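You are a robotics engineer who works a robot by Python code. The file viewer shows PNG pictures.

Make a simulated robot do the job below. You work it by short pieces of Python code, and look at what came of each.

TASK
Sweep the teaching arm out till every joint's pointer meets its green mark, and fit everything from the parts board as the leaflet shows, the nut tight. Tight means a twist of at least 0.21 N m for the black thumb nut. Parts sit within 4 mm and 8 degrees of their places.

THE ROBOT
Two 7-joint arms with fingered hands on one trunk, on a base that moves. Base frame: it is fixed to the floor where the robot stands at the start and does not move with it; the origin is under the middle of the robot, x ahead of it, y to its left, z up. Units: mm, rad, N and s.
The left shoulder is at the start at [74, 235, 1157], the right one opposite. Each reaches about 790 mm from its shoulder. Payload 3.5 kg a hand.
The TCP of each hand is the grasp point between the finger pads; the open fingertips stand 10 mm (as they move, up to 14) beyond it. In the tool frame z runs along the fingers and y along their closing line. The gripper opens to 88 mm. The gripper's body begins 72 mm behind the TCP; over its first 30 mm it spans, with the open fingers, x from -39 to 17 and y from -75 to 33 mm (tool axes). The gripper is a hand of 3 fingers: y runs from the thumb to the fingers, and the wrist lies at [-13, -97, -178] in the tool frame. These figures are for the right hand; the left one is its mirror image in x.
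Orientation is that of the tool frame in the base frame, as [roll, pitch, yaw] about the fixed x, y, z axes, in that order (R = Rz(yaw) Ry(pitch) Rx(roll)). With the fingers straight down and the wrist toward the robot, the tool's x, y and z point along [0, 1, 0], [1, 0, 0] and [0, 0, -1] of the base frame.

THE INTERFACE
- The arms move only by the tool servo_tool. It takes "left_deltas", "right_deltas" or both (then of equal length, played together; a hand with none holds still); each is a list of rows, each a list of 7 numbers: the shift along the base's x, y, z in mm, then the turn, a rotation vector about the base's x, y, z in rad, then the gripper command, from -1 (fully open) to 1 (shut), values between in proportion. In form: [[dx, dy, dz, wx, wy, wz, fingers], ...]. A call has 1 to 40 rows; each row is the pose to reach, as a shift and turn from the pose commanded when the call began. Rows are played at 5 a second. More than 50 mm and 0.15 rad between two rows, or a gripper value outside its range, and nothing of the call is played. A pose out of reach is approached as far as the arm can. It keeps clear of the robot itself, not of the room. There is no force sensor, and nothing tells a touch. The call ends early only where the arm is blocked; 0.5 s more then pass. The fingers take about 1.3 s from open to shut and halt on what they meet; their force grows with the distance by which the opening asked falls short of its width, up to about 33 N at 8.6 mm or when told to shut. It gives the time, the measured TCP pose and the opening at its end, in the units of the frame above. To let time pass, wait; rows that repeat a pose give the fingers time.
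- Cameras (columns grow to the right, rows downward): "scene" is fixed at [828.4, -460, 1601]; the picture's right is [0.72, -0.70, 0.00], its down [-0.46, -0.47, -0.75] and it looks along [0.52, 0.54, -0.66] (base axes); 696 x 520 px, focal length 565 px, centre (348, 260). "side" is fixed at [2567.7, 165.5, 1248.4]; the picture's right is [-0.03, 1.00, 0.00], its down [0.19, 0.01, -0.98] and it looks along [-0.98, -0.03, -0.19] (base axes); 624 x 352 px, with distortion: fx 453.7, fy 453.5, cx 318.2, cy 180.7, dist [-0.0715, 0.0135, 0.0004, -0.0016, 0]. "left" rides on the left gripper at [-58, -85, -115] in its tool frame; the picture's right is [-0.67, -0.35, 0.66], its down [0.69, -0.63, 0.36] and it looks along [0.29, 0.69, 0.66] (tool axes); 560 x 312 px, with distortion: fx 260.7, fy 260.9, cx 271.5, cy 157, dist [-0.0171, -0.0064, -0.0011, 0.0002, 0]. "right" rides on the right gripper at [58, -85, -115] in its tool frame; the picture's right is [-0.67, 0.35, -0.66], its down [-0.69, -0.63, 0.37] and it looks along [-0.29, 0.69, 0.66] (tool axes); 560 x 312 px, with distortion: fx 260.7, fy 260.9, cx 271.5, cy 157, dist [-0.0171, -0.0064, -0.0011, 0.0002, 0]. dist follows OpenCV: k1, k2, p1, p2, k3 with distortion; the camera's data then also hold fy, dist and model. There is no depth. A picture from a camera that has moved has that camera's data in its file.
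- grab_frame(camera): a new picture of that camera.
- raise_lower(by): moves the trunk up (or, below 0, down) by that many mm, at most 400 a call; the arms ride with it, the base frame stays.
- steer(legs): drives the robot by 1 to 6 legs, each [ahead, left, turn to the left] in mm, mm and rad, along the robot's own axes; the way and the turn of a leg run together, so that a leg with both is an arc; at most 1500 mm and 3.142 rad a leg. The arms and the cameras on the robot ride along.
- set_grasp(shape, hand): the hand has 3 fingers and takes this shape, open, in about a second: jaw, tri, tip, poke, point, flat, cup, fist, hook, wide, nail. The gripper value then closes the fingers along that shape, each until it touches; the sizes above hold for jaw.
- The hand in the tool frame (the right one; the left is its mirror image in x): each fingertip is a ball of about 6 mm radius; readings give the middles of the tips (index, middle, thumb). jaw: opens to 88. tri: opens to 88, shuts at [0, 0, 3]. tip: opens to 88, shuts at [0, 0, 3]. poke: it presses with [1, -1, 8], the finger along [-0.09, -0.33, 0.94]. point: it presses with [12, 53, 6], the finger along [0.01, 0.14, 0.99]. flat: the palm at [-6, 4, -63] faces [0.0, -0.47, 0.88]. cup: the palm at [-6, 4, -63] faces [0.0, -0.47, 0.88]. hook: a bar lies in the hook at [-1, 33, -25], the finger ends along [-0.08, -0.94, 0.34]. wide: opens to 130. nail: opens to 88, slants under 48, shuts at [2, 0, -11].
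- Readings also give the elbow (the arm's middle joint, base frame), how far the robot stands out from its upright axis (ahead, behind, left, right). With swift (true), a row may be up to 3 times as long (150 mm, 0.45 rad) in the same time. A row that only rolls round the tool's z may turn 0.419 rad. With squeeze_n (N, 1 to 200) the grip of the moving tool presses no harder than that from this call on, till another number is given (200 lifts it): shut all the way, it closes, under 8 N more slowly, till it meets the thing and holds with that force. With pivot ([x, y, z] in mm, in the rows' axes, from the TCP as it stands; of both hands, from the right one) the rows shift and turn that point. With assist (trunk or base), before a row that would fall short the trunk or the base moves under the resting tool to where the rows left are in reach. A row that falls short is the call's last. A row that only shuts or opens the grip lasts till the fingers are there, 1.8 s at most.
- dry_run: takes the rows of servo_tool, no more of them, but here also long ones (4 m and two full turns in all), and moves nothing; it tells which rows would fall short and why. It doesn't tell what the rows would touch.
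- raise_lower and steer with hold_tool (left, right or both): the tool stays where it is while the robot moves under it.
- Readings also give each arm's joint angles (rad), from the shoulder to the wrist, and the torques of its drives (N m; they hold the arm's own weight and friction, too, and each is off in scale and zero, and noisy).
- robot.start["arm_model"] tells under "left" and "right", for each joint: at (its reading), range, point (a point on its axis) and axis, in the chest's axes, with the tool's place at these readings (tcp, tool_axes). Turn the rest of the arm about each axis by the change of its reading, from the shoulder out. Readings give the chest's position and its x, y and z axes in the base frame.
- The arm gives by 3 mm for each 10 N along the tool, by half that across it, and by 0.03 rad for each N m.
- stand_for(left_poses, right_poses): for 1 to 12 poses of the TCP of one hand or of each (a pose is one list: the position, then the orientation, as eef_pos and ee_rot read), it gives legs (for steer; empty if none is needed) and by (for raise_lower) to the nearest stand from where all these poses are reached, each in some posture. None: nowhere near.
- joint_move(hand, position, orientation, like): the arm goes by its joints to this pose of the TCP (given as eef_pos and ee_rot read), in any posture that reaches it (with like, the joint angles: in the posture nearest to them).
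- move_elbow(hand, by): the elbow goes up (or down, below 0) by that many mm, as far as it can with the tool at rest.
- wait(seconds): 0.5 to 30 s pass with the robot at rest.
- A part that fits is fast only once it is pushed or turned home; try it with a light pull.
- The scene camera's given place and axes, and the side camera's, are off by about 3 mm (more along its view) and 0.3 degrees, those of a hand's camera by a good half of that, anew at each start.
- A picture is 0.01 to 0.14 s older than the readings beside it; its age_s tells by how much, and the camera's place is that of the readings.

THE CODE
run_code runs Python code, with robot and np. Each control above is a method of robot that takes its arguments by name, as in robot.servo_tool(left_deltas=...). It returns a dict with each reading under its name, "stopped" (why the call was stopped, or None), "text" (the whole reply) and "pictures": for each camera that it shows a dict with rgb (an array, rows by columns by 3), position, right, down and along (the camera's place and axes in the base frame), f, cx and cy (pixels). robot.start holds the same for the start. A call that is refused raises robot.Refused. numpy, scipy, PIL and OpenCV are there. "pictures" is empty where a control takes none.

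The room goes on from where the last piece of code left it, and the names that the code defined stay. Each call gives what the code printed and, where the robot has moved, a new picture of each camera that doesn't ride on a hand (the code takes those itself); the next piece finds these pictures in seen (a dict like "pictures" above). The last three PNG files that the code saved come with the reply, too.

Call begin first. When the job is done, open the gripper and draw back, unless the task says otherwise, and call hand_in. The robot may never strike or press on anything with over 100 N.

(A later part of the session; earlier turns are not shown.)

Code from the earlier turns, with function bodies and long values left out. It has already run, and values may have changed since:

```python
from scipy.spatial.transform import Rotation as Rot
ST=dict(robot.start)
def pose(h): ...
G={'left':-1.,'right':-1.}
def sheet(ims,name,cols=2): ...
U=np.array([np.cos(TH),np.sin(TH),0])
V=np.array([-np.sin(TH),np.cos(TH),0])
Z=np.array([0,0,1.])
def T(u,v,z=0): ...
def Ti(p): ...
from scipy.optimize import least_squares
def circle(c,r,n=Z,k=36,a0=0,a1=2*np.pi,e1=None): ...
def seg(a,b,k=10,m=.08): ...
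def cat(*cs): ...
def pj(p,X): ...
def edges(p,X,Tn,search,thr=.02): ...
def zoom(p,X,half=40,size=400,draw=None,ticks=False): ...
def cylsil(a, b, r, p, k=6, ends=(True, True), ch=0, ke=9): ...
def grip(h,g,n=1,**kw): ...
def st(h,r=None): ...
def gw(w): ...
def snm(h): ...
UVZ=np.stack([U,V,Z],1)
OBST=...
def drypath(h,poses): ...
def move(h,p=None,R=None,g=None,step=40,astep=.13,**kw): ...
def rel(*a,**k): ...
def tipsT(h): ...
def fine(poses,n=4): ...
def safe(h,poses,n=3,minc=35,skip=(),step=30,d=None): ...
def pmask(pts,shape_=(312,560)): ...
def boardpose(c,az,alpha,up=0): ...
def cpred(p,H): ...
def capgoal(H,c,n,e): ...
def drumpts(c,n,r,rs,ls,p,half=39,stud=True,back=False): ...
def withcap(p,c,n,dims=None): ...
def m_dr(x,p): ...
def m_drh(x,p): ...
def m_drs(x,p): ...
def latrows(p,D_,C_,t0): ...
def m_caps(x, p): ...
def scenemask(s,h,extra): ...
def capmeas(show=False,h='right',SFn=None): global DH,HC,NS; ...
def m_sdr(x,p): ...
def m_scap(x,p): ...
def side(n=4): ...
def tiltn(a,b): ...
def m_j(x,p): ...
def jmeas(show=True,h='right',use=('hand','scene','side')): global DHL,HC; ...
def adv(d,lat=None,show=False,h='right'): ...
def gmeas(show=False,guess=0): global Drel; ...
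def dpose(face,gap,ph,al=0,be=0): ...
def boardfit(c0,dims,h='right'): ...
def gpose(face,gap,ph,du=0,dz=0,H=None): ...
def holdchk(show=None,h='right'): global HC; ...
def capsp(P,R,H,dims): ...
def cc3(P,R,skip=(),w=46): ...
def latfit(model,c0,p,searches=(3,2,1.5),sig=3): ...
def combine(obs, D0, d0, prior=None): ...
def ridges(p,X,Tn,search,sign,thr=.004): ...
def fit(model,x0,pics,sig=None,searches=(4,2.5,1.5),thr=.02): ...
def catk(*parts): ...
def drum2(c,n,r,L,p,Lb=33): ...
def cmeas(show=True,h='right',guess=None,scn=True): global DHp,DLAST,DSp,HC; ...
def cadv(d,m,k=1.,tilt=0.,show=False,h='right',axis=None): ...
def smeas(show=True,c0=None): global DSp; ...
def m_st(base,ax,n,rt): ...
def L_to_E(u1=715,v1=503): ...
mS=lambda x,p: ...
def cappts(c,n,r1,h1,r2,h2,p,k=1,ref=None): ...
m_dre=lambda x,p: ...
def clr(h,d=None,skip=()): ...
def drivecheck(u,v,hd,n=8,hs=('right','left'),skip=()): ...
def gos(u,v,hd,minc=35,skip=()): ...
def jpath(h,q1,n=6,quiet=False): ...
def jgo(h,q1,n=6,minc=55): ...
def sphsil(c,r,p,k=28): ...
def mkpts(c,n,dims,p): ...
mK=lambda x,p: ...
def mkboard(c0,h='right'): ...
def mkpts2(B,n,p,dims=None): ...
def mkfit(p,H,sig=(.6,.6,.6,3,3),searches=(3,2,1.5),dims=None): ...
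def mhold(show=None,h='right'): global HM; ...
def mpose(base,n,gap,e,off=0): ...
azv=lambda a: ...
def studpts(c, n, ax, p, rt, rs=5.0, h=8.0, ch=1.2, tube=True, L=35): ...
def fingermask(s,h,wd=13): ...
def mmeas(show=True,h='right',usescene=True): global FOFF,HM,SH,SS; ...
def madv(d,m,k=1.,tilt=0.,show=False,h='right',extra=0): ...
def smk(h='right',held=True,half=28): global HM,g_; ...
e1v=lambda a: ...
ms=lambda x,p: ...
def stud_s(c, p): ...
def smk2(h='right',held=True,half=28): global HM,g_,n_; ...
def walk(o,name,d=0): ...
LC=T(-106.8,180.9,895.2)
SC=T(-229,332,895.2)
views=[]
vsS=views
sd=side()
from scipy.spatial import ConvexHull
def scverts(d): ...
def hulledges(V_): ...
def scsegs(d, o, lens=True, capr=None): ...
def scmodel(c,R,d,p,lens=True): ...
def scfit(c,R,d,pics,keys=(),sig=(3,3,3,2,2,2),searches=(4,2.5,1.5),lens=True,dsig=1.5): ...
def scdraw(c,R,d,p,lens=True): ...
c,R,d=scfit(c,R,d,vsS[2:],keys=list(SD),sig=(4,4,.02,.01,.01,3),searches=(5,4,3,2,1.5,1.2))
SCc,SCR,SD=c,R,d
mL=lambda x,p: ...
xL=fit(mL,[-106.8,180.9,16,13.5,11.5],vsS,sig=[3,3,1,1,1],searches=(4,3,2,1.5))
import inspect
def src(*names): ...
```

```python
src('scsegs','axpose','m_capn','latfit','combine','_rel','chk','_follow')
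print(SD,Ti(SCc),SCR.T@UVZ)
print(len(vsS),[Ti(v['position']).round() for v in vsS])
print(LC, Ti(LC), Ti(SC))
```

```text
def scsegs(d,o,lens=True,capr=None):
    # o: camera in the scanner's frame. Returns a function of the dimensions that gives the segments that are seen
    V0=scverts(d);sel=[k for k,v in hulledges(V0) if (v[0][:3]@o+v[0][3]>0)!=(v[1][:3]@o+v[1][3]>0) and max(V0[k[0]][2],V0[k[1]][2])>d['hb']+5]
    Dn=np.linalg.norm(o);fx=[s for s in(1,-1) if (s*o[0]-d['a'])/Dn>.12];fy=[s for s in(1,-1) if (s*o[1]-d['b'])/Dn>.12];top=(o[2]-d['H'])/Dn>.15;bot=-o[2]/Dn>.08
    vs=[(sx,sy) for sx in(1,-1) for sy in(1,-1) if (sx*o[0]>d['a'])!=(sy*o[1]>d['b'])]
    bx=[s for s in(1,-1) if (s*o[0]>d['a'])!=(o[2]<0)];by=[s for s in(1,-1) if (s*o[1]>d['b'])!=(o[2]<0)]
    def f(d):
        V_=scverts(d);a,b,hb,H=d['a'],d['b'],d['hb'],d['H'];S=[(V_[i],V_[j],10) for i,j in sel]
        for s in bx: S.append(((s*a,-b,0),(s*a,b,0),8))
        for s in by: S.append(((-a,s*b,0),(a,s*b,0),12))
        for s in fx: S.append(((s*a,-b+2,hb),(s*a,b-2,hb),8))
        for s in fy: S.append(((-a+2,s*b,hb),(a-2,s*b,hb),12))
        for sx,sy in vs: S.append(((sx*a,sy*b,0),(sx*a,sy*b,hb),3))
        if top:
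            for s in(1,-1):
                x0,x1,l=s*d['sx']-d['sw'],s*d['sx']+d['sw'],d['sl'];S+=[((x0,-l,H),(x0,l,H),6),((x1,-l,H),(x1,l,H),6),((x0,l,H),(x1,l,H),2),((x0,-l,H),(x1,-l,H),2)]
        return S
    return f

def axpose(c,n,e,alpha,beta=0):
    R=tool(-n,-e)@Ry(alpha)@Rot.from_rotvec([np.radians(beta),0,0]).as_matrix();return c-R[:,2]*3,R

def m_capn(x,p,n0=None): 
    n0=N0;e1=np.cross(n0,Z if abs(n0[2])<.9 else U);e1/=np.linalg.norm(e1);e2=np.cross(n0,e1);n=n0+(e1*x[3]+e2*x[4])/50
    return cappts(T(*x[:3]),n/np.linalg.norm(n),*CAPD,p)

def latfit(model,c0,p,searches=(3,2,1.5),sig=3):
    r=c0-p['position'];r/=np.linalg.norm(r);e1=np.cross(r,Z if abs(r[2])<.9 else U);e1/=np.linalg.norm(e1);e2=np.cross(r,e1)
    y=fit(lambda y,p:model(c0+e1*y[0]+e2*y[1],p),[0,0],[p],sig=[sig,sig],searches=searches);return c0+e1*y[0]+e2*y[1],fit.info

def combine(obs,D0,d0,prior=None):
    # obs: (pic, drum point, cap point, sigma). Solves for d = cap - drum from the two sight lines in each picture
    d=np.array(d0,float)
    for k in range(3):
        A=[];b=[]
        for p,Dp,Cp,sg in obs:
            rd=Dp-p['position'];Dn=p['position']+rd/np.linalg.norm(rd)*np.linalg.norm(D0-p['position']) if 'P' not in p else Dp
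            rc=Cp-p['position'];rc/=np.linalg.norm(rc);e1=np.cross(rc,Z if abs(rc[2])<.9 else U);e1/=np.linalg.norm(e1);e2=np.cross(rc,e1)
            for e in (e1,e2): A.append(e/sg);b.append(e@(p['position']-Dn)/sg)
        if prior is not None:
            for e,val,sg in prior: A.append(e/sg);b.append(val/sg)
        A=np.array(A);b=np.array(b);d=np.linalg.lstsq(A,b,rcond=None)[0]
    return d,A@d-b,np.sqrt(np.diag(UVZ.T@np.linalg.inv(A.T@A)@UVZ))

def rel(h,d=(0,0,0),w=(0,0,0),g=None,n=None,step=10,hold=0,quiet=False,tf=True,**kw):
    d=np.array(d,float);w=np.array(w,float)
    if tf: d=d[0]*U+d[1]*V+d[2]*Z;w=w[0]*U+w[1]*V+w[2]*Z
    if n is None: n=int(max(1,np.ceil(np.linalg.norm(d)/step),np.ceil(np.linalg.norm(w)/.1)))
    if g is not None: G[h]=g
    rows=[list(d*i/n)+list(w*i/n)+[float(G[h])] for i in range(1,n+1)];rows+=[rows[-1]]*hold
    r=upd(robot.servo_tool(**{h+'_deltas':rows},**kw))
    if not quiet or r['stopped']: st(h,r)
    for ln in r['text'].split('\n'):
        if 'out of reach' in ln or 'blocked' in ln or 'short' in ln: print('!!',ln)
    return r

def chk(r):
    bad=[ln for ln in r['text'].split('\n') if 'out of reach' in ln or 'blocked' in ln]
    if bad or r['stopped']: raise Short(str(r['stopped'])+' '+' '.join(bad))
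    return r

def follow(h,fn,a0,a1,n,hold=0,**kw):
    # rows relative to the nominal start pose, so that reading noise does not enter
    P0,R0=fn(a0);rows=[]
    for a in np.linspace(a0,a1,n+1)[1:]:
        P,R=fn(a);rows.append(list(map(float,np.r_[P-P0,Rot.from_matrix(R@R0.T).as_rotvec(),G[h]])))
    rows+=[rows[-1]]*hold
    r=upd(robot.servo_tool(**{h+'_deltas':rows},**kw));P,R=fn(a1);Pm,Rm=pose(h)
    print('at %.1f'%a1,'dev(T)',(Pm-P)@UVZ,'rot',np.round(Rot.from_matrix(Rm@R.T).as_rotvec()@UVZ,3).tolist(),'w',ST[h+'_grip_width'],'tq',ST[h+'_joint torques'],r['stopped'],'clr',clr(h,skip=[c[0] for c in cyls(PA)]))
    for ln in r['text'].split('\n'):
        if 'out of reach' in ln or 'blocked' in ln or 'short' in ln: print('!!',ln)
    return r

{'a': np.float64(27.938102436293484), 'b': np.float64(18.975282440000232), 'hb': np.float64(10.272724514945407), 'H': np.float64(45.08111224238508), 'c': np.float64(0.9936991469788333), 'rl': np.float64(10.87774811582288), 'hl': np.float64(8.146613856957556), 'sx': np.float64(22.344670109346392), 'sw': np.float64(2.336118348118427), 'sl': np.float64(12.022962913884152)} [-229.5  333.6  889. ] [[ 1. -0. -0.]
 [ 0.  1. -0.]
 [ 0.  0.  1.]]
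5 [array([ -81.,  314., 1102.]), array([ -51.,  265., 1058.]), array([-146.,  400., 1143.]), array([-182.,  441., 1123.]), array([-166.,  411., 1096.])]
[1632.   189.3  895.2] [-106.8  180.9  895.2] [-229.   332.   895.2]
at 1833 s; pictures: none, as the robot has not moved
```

```python
def scfit(c,R,d,pics,keys=(),sig=(3,3,3,2,2,2),searches=(4,2.5,1.5),lens=True,dsig=1.5):
    d0=dict(d);y=np.r_[np.zeros(6),[d0[k] for k in keys]];y0=y.copy();sg=np.array(list(sig)+[dsig]*len(keys),float)
    def dec(y):
        dd=dict(d0);dd.update(zip(keys,y[6:]));return c+UVZ@y[:3],Rot.from_rotvec(UVZ@y[3:6]/30).as_matrix()@R,dd
    for se in searches:
        fs={id(p):scmodel(*dec(y),p,lens) for p in pics}
        E=[edges(p,*fs[id(p)](*dec(y)),se,.02) for p in pics]
        def res(y): return np.concatenate([(((pj(p,fs[id(p)](*dec(y))[0])-e)*n).sum(1))[ok] for p,(e,n,ok) in zip(pics,E)])
        def res2(y):
            r=res(y);return np.r_[np.sign(r)*.6*np.sqrt(np.log1p((r/.6)**2)),.5*(y-y0)/sg]
        y=least_squares(res2,y,x_scale=np.minimum(sg,1)).x
    r=res(y);fit.info='n=%d med=%.2f'%(len(r),np.median(abs(r)))
    return dec(y)
d0=dict(SD);d0.update(H=39.5,hb=6,a=28.5,b=19.5)
for keys in [('a','b','hb','H','rl','hl','sx','sw','sl')]:
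    c1,R1,d1=scfit(T(-229,333,895.2),UVZ,d0,vsS[2:],keys,sig=(3,3,.05,.02,.02,2),searches=(5,4,2.5,1.5,1.2),dsig=2.5)
    print(Ti(c1),np.degrees(Rot.from_matrix(UVZ.T@R1).as_rotvec()).round(1),{k:round(float(v),1) for k,v in d1.items()},fit.info)
sheet([zoom(p,c1+Z*20,60,600,scdraw(c1,R1,d1,p)) for p in vsS[2:]]+[zoom(p,c1+Z*20,60,600) for p in vsS[2:]],'a.png',3)
```

```text
[-230.   333.4  895.2] [-0.   0.  -1.2] {'a': 28.1, 'b': 18.8, 'hb': 2.3, 'H': 37.6, 'c': 1.0, 'rl': 11.0, 'hl': 7.8, 'sx': 22.5, 'sw': 2.3, 'sl': 12.2} n=387 med=0.31
at 1833 s; pictures: a.png
```

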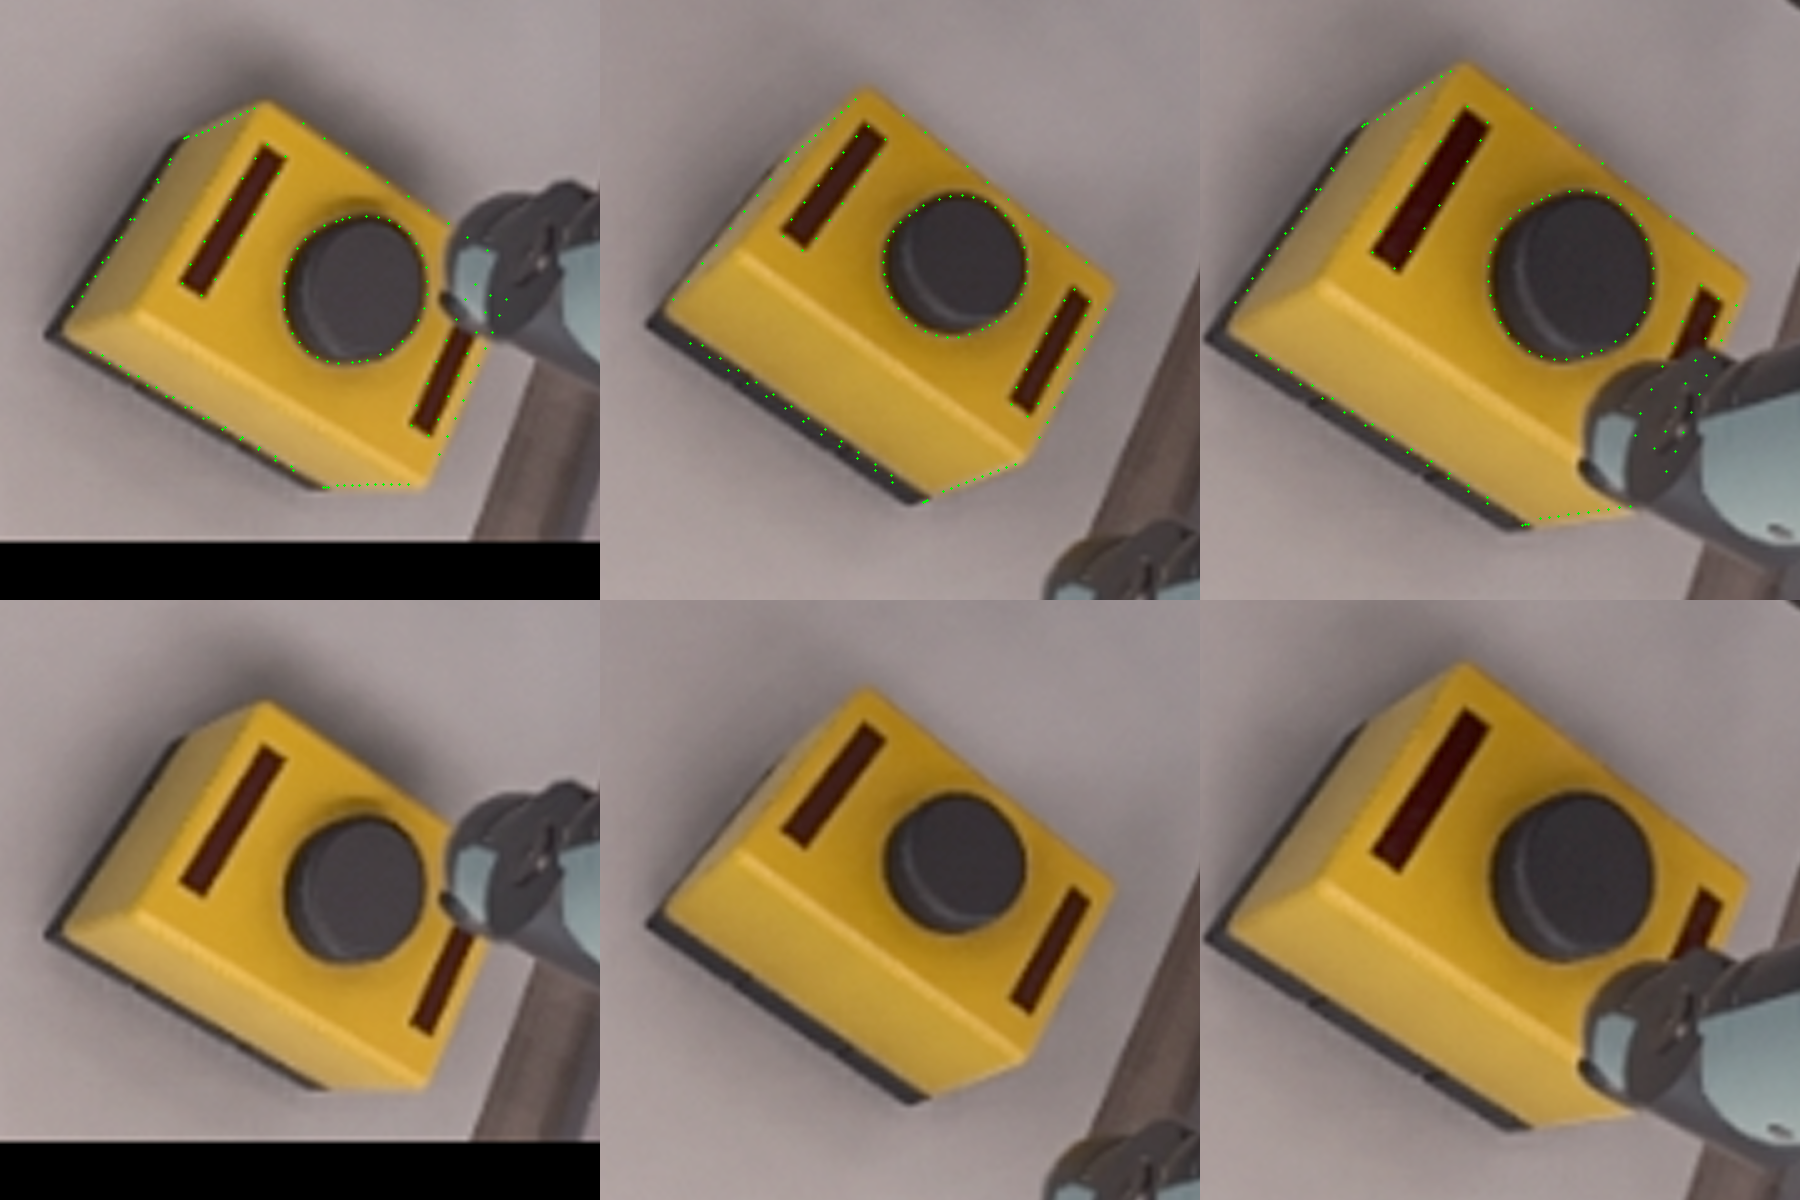

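```python
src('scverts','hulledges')
def scsegs(d,o,lens=True,capr=None):
    V0=scverts(d);sel=[k for k,v in hulledges(V0) if (v[0][:3]@o+v[0][3]>0)!=(v[1][:3]@o+v[1][3]>0) and max(V0[k[0]][2],V0[k[1]][2])>d['hb']+5]
    Dn=np.linalg.norm(o);fx=[s for s in(1,-1) if (s*o[0]-d['a'])/Dn>.12];fy=[s for s in(1,-1) if (s*o[1]-d['b'])/Dn>.12];top=(o[2]-d['H'])/Dn>.15;bot=-o[2]/Dn>.08
    vs=[(sx,sy) for sx in(1,-1) for sy in(1,-1) if (sx*o[0]>d['a'])!=(sy*o[1]>d['b'])]
    bx=[s for s in(1,-1) if (s*o[0]>d['a'])!=(o[2]<0)];by=[s for s in(1,-1) if (s*o[1]>d['b'])!=(o[2]<0)]
    def f(d):
        V_=scverts(d);a,b,hb,H=d['a'],d['b'],d['hb'],d['H'];A,B=d['A'],d['B'];S=[(V_[i],V_[j],10) for i,j in sel]
        for s in bx: S.append(((s*A,-B,0),(s*A,B,0),8))
        for s in by: S.append(((-A,s*B,0),(A,s*B,0),12))
        for s in fx: S.append(((s*a,-b+2,hb),(s*a,b-2,hb),8))
        for s in fy: S.append(((-a+2,s*b,hb),(a-2,s*b,hb),12))
        for sx,sy in vs: S.append(((sx*A,sy*B,0),(sx*A,sy*B,hb),3))
        if top:
            for s in(1,-1):
                x0,x1,l=s*d['sx']-d['sw'],s*d['sx']+d['sw'],d['sl'];S+=[((x0,-l,H),(x0,l,H),6),((x1,-l,H),(x1,l,H),6),((x0,l,H),(x1,l,H),2),((x0,-l,H),(x1,-l,H),2)]
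        return S
    return f
d0=dict(d1);d0.update(hb=5,A=30,B=21,H=38)
keys=('a','b','hb','H','rl','hl','sx','sw','sl','A','B')
c1,R1,d1=scfit(T(-230,333.4,895.2),UVZ,d0,vsS[2:],keys,sig=(3,3,.05,.02,.02,2),searches=(3,2.5,1.5,1.2),dsig=2.5)
print(Ti(c1),np.degrees(Rot.from_matrix(UVZ.T@R1).as_rotvec()).round(1),{k:round(float(v),1) for k,v in d1.items()},fit.info)
sd_=side(6)
sheet([zoom(p,c1+Z*20,60,600,scdraw(c1,R1,d1,p)) for p in vsS[2:]]+[zoom(sd_,c1+Z*20,20,600,scdraw(c1,R1,d1,sd_)),zoom(sd_,c1+Z*20,20,600),zoom(sd_,c1+Z*20,60,600)],'a.png',3)
```

```text
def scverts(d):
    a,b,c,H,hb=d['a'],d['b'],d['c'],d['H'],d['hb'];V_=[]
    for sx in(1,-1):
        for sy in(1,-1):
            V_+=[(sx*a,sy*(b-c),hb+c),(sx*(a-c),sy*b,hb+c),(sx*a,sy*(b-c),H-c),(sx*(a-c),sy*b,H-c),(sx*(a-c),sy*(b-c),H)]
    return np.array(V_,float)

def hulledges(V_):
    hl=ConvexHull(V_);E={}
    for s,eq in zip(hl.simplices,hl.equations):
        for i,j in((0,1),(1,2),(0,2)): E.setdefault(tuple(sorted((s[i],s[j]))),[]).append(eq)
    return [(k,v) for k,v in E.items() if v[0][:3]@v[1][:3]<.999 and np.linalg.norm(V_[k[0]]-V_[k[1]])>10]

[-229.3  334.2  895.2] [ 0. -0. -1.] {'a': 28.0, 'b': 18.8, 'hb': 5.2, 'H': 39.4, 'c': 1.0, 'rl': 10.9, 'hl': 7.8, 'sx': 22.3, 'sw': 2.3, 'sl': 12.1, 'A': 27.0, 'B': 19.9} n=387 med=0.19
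at 1833 s; pictures: a.png
```

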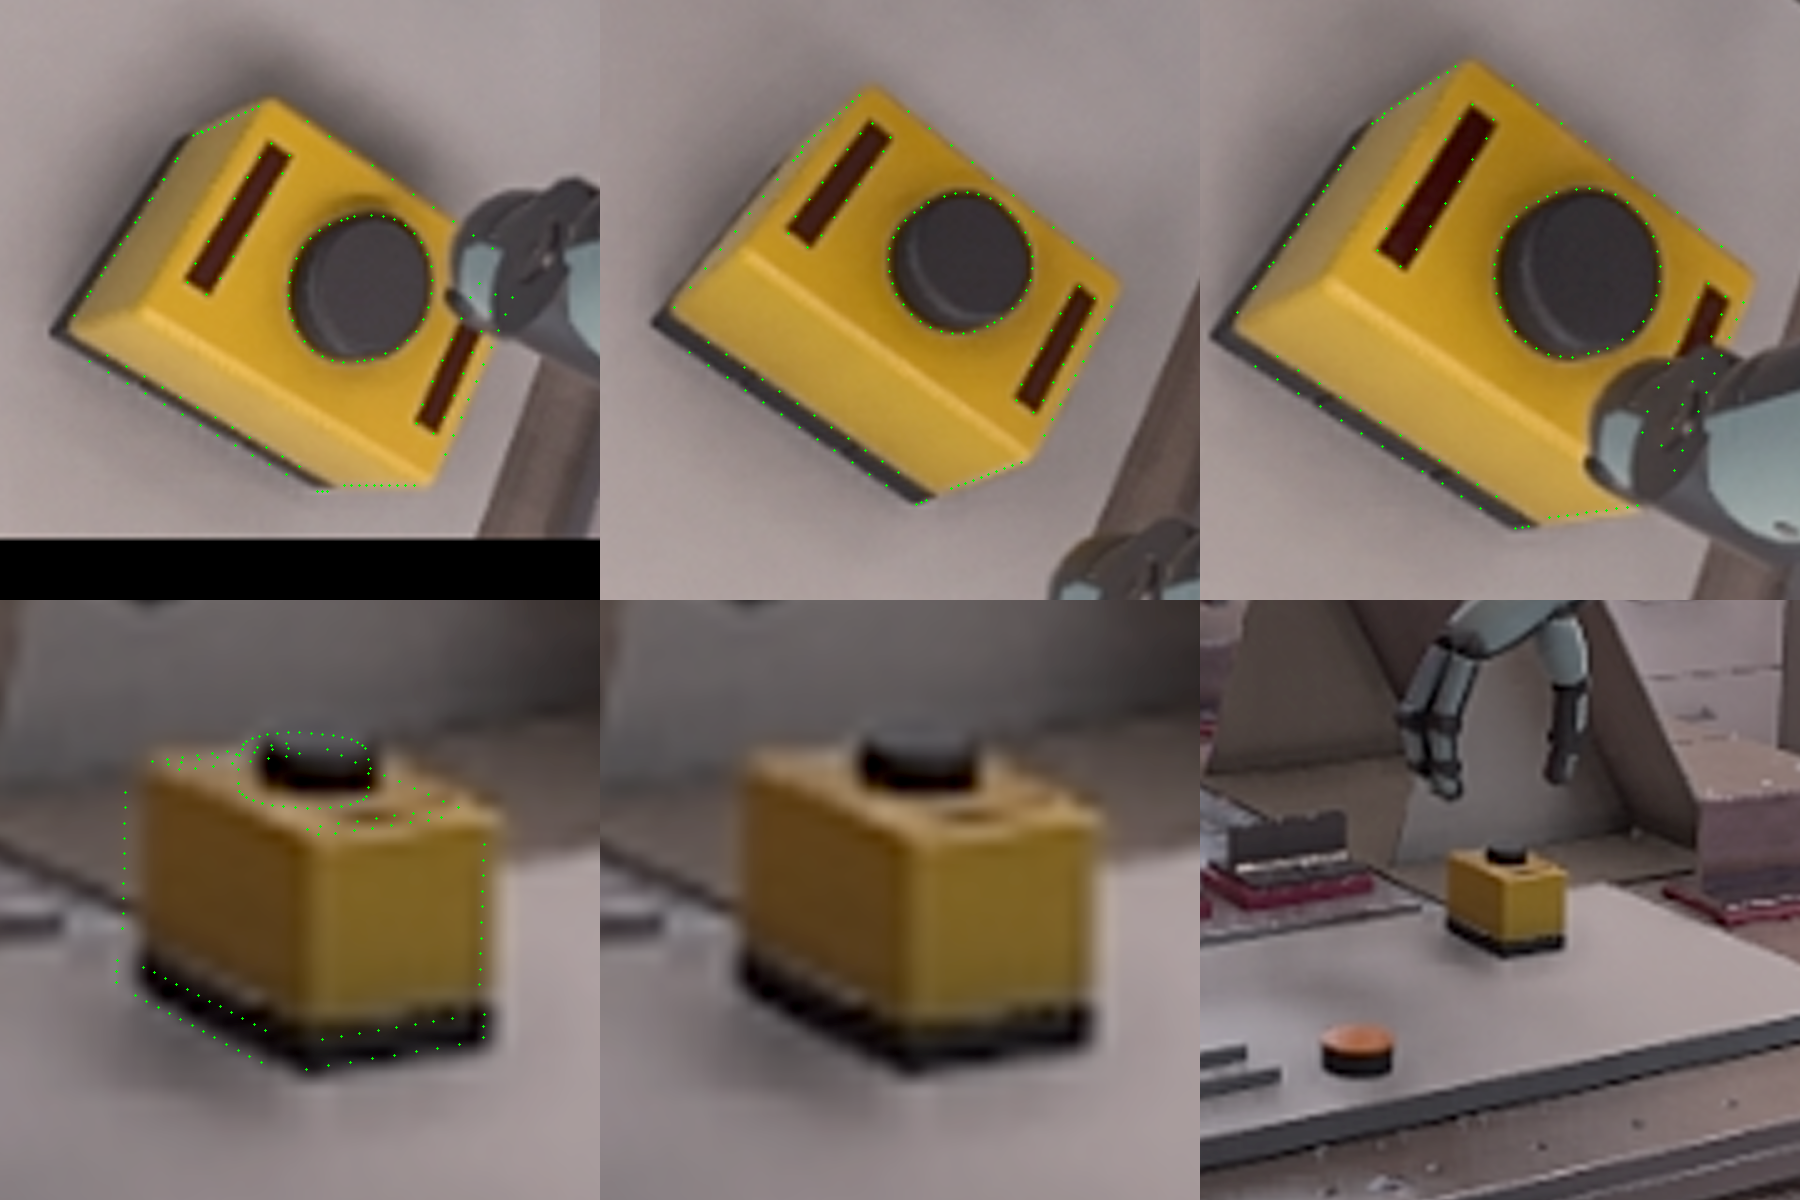

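```python
d0=dict(d1);d0.update(A=28,B=19,a=28,b=19,H=42,hb=7)
r_=(c1-sd_['position']);r_/=np.linalg.norm(r_)
def sidefit(c,R,d,p,keys=(),lens=True,searches=(2,1.5,1.2)):
    r=c-p['position'];r/=np.linalg.norm(r);e1=np.cross(r,Z);e1/=np.linalg.norm(e1);e2=np.cross(r,e1);f_=scmodel(c,R,d,p,lens)
    def dec(y):
        dd=dict(d);dd.update(zip(keys,y[2:]));return c+e1*y[0]+e2*y[1],R,dd
    y=fit(lambda y,p:f_(*dec(y)),np.r_[0,0,[d[k] for k in keys]],[p],sig=[4,4]+[3]*len(keys),searches=searches);return dec(y)
cs,_,ds=sidefit(c1,R1,d0,sd_,('H','hb','hl'));print(Ti(cs),{k:round(float(v),1) for k,v in ds.items()},fit.info)
d0.update(H=ds['H'],hb=ds['hb'])
c2,R2,d2=scfit(T(-229.3,334,892),R1,d0,vsS[2:],('rl','hl','sx','sw','sl','a','b','A','B'),sig=(3,3,3,.02,.02,2),searches=(3,2.5,1.5,1.2),dsig=.3)
print(Ti(c2),np.degrees(Rot.from_matrix(UVZ.T@R2).as_rotvec()).round(1),{k:round(float(v),1) for k,v in d2.items()},fit.info)
sheet([zoom(p,c1+Z*20,60,600,scdraw(c2,R2,d2,p)) for p in vsS[2:]]+[zoom(sd_,c1+Z*20,20,600,scdraw(cs,R1,ds,sd_))],'a.png',2)
```

```text
[-227.9  336.1  894.8] {'a': 28.0, 'b': 19.0, 'hb': 7.9, 'H': 41.5, 'c': 1.0, 'rl': 10.9, 'hl': 2.5, 'sx': 22.3, 'sw': 2.3, 'sl': 12.1, 'A': 28.0, 'B': 19.0} n=150 med=0.24
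[-229.3  334.2  892.9] [ 0.  -0.  -1.1] {'a': 28.0, 'b': 18.9, 'hb': 7.9, 'H': 41.5, 'c': 1.0, 'rl': 10.9, 'hl': 7.9, 'sx': 22.3, 'sw': 2.3, 'sl': 12.1, 'A': 27.7, 'B': 19.3} n=387 med=0.19
at 1833 s; pictures: a.png
```

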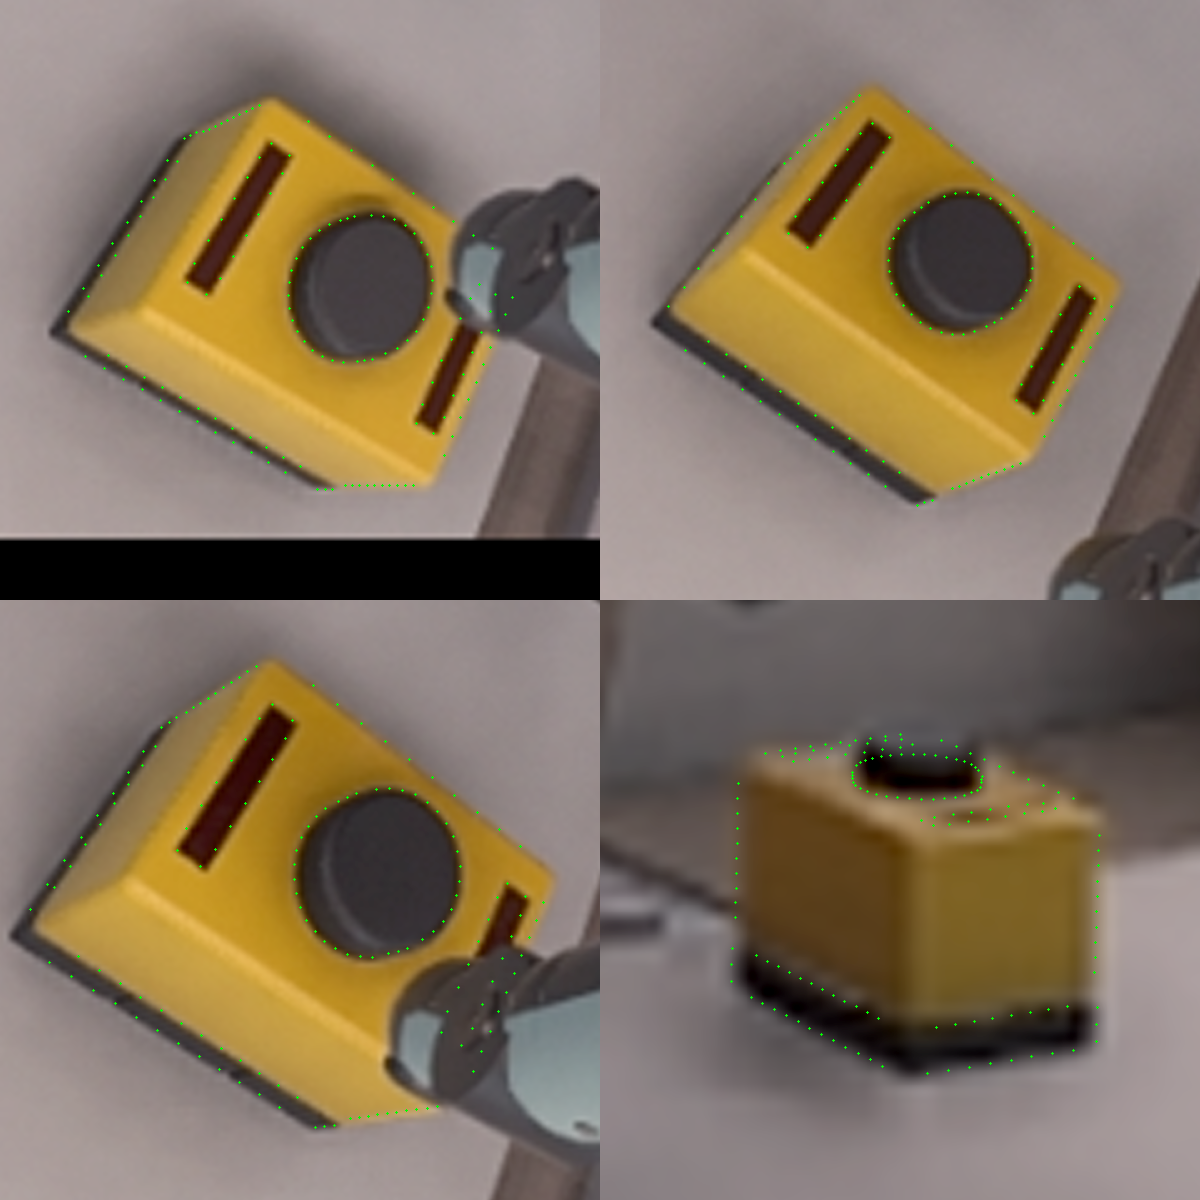

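```python
SD=d2;SCc=c2;SCR=R2
LC=T(-106.9,179.9,895.2)
print(ST['right_shape'],ST['right_grip_width'],G['right'])
path=[boardpose(T(-229,332,895.2),87,0,110),boardpose(LC,90,0,110),boardpose(LC,90,0,45)]
print(drypath('right',fine([pose('right')]+path,3)[1:]))
safe('right',path,n=2,minc=12)
v=snm('right')
y=fit(mL,[-106.9,179.9,15.7,10.5,13],[v],sig=[3,3,.3,.5,.5],searches=(4,2.5,1.5));print(y,fit.info,tipsT('right'))
sheet([zoom(v,LC+Z*6,60,700,mL(y,v)[0]),zoom(v,LC+Z*6,60,700)],'a.png',2)
```

```text
tri 48.6 -0.13636363636363646
every row is in reach
   [-229.0, 332.0, 998.0] (36, 'scanner', 'tip') elb [-41.0, 400.0, 1389.0] mg 0.80
   [-227.0, 332.0, 1007.0] (36, 'leaflet', 'ring') elb [-42.0, 400.0, 1401.0] mg 0.77
   [-171.0, 255.0, 1008.0] (59, 'scanner', 'tip') elb [-32.0, 389.0, 1435.0] mg 0.64
   [-107.0, 180.0, 1009.0] (92, 'lenscap', 'tip') elb [-31.0, 380.0, 1441.0] mg 0.62
   [-105.0, 180.0, 974.0] (58, 'lenscap', 'tip') elb [-37.0, 378.0, 1411.0] mg 0.54
   [-109.0, 180.0, 944.0] (28, 'lenscap', 'tip') elb [-41.0, 376.0, 1383.0] mg 0.50
[0.077, 1.744, -1.29, 1.557, -1.934, -0.38, -2.498]
[-107.4  179.9   15.8   13.    10.7] n=46 med=0.15 [[-101.2  147.8  940.6]
 [-116.4  149.7  941.5]
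 [-108.6  212.1  942.3]]
at 1839 s; pictures: scene, side, a.png
```

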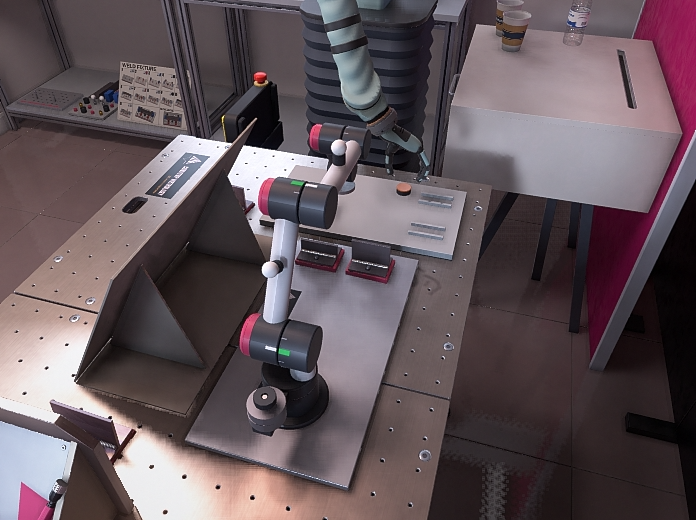

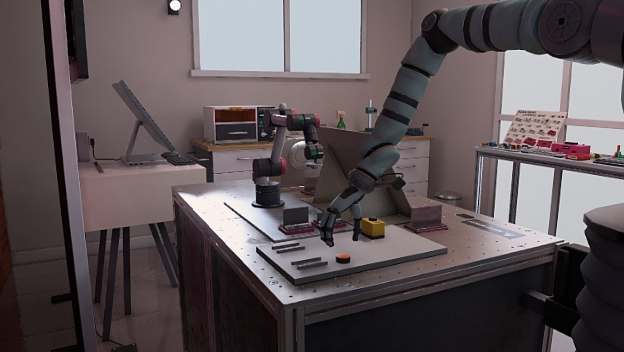

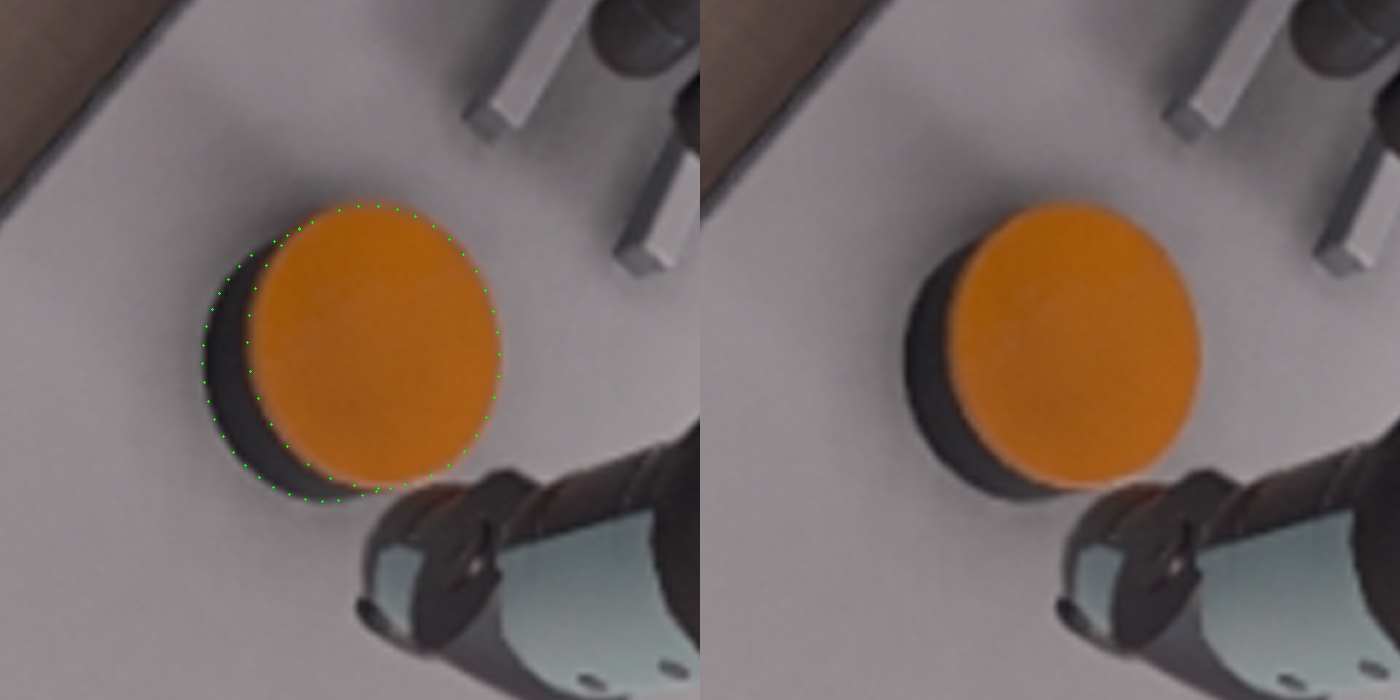

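```python
print(OBST['rails1'],OBST['rails2'])
LC=T(-107.3,179.9,895.2)
grip('right',gw(40),3)
move('right',*boardpose(LC,90,0,22),step=10);print(clr('right',skip=('lenscap','board')),tipsT('right'))
def lcfit(x0):
    v=snm('right');y=fit(mL,x0,[v],sig=[3,3,.05,.05,.05],searches=(4,2.5,1.5));print(y,fit.info,'cap-tcp',((T(y[0],y[1],895.2)-v['P'])@UVZ).round(1));return v,y
v,y=lcfit([-107.3,179.9,15.8,13,10.7])
s1=side()
sheet([zoom(v,LC+Z*6,70,700,mL(y,v)[0]),zoom(s1,LC+Z*12,28,700)],'a.png',2)
```

```text
((-120, 106, 900), (19, 35, 5)) ((-229, 105, 900), (19, 35, 5))
t=1841.1 stopped=None | right [1631.2, 188.6, 919.7] [3.138, -0.002, 0.497] w=39.7
(15, 'rails1', 'tip') [[-101.1  155.4  916.6]
 [-113.9  154.1  916.8]
 [-107.7  207.2  916.8]]
[-108.1  179.4   15.8   13.    10.7] n=37 med=0.12 cap-tcp [ -0.6  -0.5 -25.2]
at 1841 s; pictures: scene, side, a.png
```

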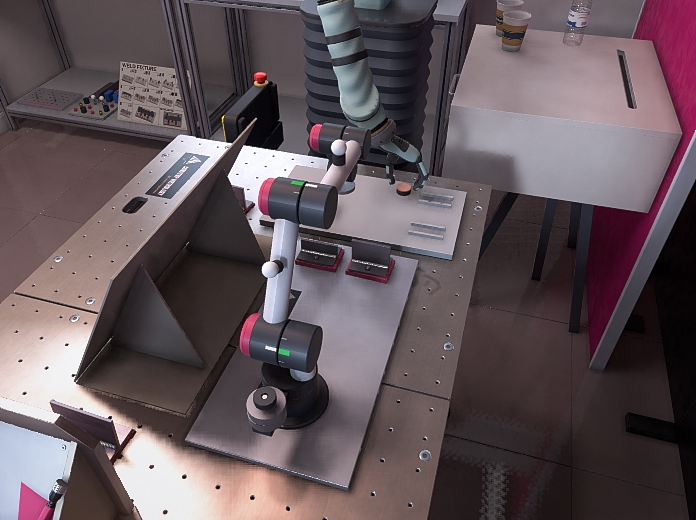

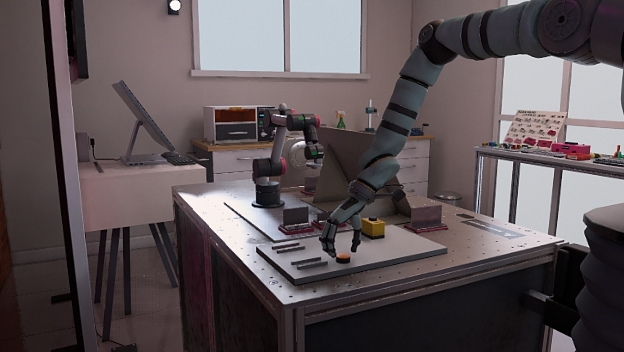

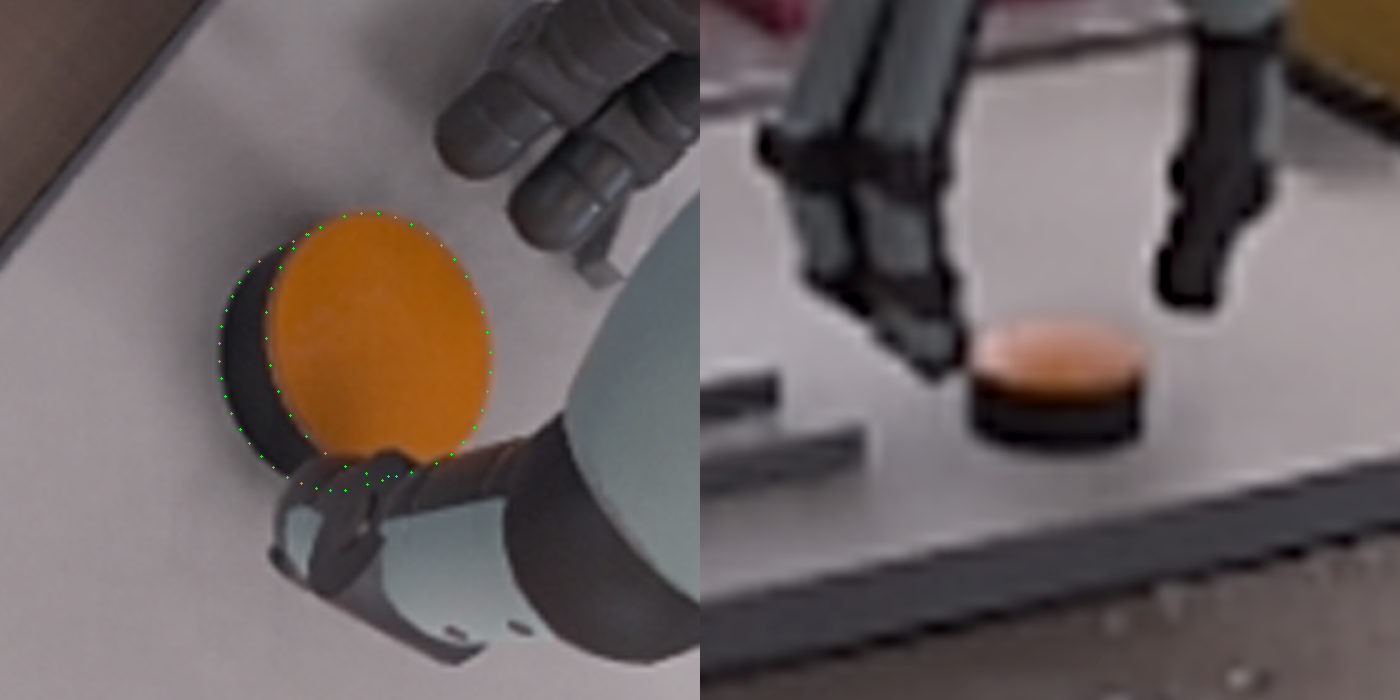

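```python
grip('right',gw(36),2)
rel('right',(-.4,-.3,-13.5),n=4);print(tipsT('right'))
v,y=lcfit([-108,179.5,15.8,13,10.7]);s1=side()
r=grip('right',1,4,squeeze_n=11);st('right');print(tipsT('right'))
v2,y2=lcfit(y);s2=side()
sheet([zoom(v,LC+Z*6,70,600,mL(y,v)[0]),zoom(s1,LC+Z*12,28,600),zoom(v2,LC+Z*6,70,600,mL(y2,v2)[0]),zoom(s2,LC+Z*12,28,600)],'a.png',2)
```

```text
right T [-106.3  180.5  905.6] rpy [3.138, -0.002, 0.497] w 35.2 stop None
[[ -99.3  157.7  902. ]
 [-113.   156.2  901.8]
 [-106.4  204.7  903.3]]
[-107.1  180.7   15.8   13.    10.7] n=23 med=0.13 cap-tcp [ -0.2   0.2 -11.1]
right T [-106.3  180.5  905.7] rpy [3.138, -0.002, 0.497] w 25.1 stop None
[[ -98.5  162.2  902.6]
 [-113.7  163.7  903. ]
 [-107.5  200.   903.7]]
[-106.5  179.3   15.8   13.    10.7] n=18 med=0.16 cap-tcp [  0.4  -1.2 -11.2]
at 1845 s; pictures: scene, side, a.png
```

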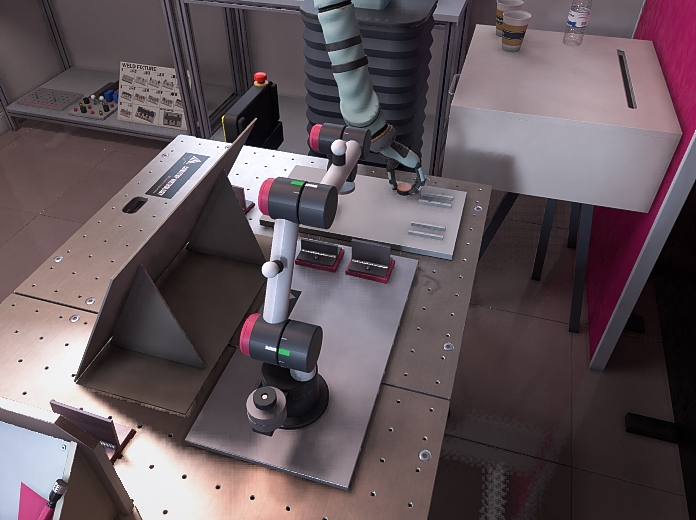

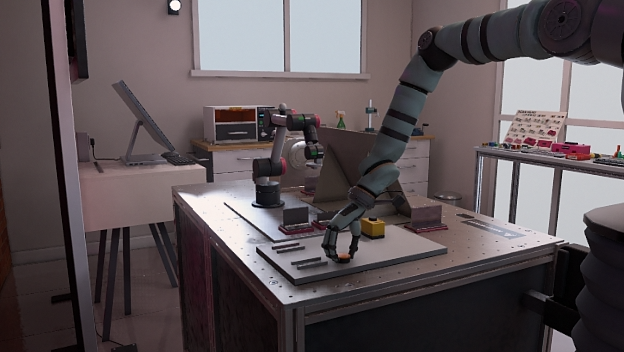

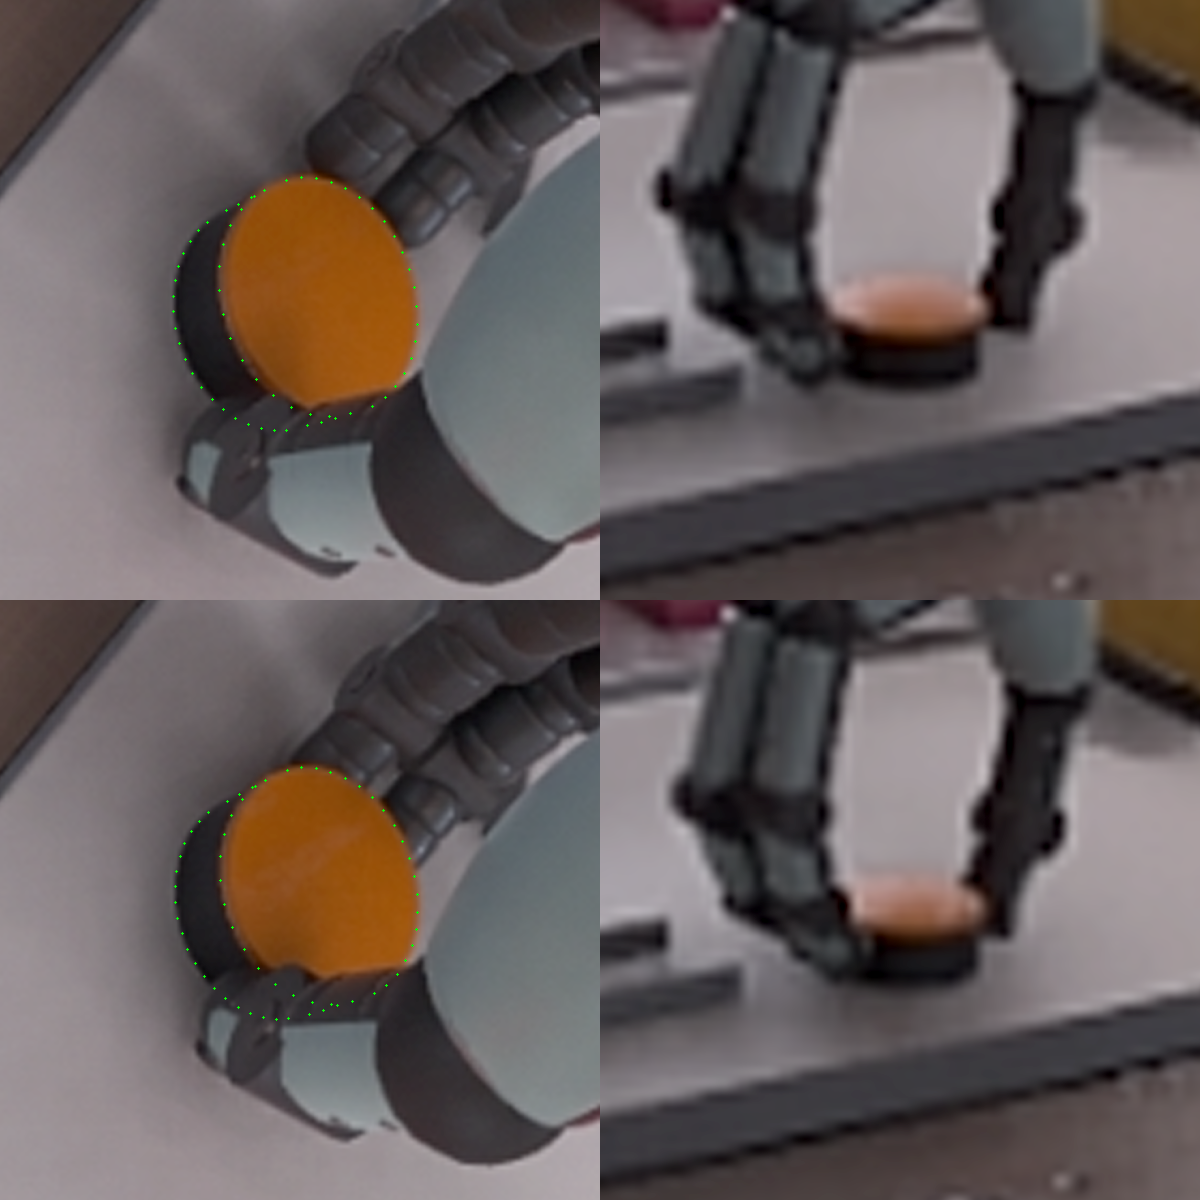

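```python
cpx=pj(v2,LC+Z*6)[0]
def zz2(pts,c,half,size): return np.array(pts,float)*(2*half/size)+(np.array(c)-half)
LM=pmask(zz2([(185,440),(200,400),(222,362),(262,364),(280,355),(305,358),(318,370),(368,366),(418,350),(428,300),(470,220),(530,160),(600,120),(600,600),(185,600)],cpx,70,600))
def lcm(c,n,p):
    w=p['position']-c;w=w-n*(w@n)
    return cat(cylsil(c,c+n*13,15.8,p,k=4,ke=30),circle(c+n*10.7,15.8,n,24,-1.2,1.3,w))
def tn2(n0,a,b):
    e1=np.cross(n0,U if abs(n0@U)<.9 else V);e1/=np.linalg.norm(e1);e2=np.cross(n0,e1);n=n0+(e1*a+e2*b)/30;return n/np.linalg.norm(n)
def lcin(p,H,sig=(1,1,1,1.5,1.5),searches=(3,2,1.5)):
    q=dict(p);q['mask']=LM;c,n=cpred(p,H)
    x=fit(lambda y,p:lcm(c+UVZ@y[:3],tn2(n,y[3],y[4]),p),np.zeros(5),[q],sig=list(sig),searches=searches)
    c=c+UVZ@x[:3];n=tn2(n,x[3],x[4]);return c,n,(p['R'].T@(c-p['P']),p['R'].T@n)
H0=(v2['R'].T@(T(y2[0],y2[1],895.2)-v2['P']),v2['R'].T@Z)
c,n,HLc=lcin(v2,H0,sig=(2,2,.02,.02,.02));print(HLc,fit.info)
c,n,Hf=lcin(v2,HLc,sig=(3,3,3,3,3));print('free',Hf,fit.info)
rel('right',(0,0,30),n=5)
v3=snm('right');c,n,H3=lcin(v3,HLc);print(H3,fit.info,np.degrees(n@UVZ)[:2].round(1))
c4,n4,H4=lcin(v3,HLc,sig=(3,3,3,3,3));print('free',H4,fit.info)
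s3=side()
im=zoom(v3,cpx,70,700,lcm(c,n,v3)[0]);mm=dict(v3);mm['rgb']=(v3['rgb']*(1-.5*LM[...,None])).astype('u1')
sheet([im,zoom(mm,cpx,70,700),zoom(s3,c,28,700)],'a.png',3)
```

```text
(array([ 0.4,  1.2, 11.2]), array([ 0.,  0., -1.])) n=63 med=0.17
free (array([ 0.5,  1.3, 11. ]), array([-0., -0., -1.])) n=64 med=0.16
right T [-108.2  179.4  935.9] rpy [3.14, -0.001, 0.497] w 25.3 stop None
(array([ 0.6,  1.3, 11. ]), array([-0., -0., -1.])) n=64 med=0.14 [-0.6  1.3]
free (array([ 0.6,  1.2, 10.9]), array([-0., -0., -1.])) n=64 med=0.14
at 1846 s; pictures: scene, side
```

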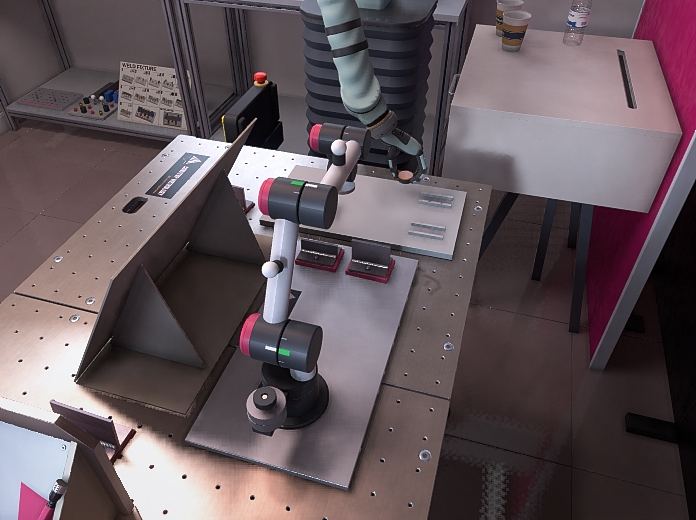

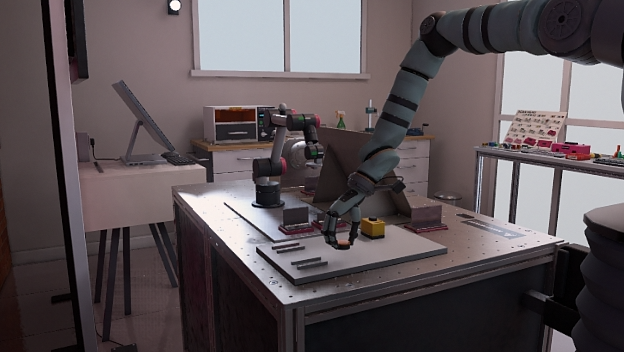

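```python
OBST.pop('lenscap',None)
def lcm(c,n,p):
    w=p['position']-c;w=w-n*(w@n)
    return cat(cylsil(c,c+n*13.1,16.0,p,k=4,ke=30),circle(c+n*10.85,16.0,n,24,-1.2,1.3,w))
c,n,HLc=lcin(v3,H3,sig=(4,4,4,1,1));c,n,HLc=lcin(v3,HLc,sig=(4,4,4,1,1));print(HLc,fit.info,np.degrees(n@UVZ)[:2].round(1))
LT=SCc+Z*(SD['H']+SD['hl'])
e_=U*np.cos(np.radians(87))+V*np.sin(np.radians(87))
lg=lambda up:capgoal(HLc,LT+Z*up,Z,e_)
P,R=pose('right')
path=[(P+Z*65,R),lg(45),lg(22)]
print(drypath('right',fine([pose('right')]+path,3)[1:]))
safe('right',path,n=2,minc=12)
v4=snm('right');s4=side()
c,n,HLc=lcin(v4,HLc);print(HLc,fit.info,np.degrees(n@UVZ)[:2].round(1))
sheet([zoom(v4,c-Z*15,90,800,np.r_[lcm(c,n,v4)[0],scdraw(SCc,SCR,SD,v4)]),zoom(s4,c-Z*15,28,800)],'a.png',2)
```

```text
(array([-0.1,  2.2, 12.4]), array([-0., -0., -1.])) n=64 med=0.15 [-0.7  1.4]
every row is in reach
   [-107.0, 180.0, 969.0] (61, 'rails1', 'tip') elb [-37.0, 376.0, 1406.0] mg 0.54
   [-108.0, 179.0, 1002.0] (91, 'rails1', 'tip') elb [-34.0, 382.0, 1433.0] mg 0.62
   [-169.0, 259.0, 1000.0] (57, 'scanner', 'tip') elb [-34.0, 386.0, 1429.0] mg 0.66
   [-227.0, 334.0, 1001.0] (35, 'leaflet', 'ring') elb [-40.0, 402.0, 1392.0] mg 0.77
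   [-232.0, 336.0, 987.0] (25, 'scanner', 'tip') elb [-43.0, 402.0, 1382.0] mg 0.82
   [-229.0, 337.0, 976.0] (14, 'scanner', 'tip') elb [-44.0, 403.0, 1375.0] mg 0.85
[-0.124, 1.716, -1.545, 1.089, -1.869, -1.056, -2.021]
(array([ 0.6,  2. , 12.3]), array([ 0.,  0., -1.])) n=64 med=0.13 [ 0.4 -2.6]
at 1852 s; pictures: scene, side, a.png
```

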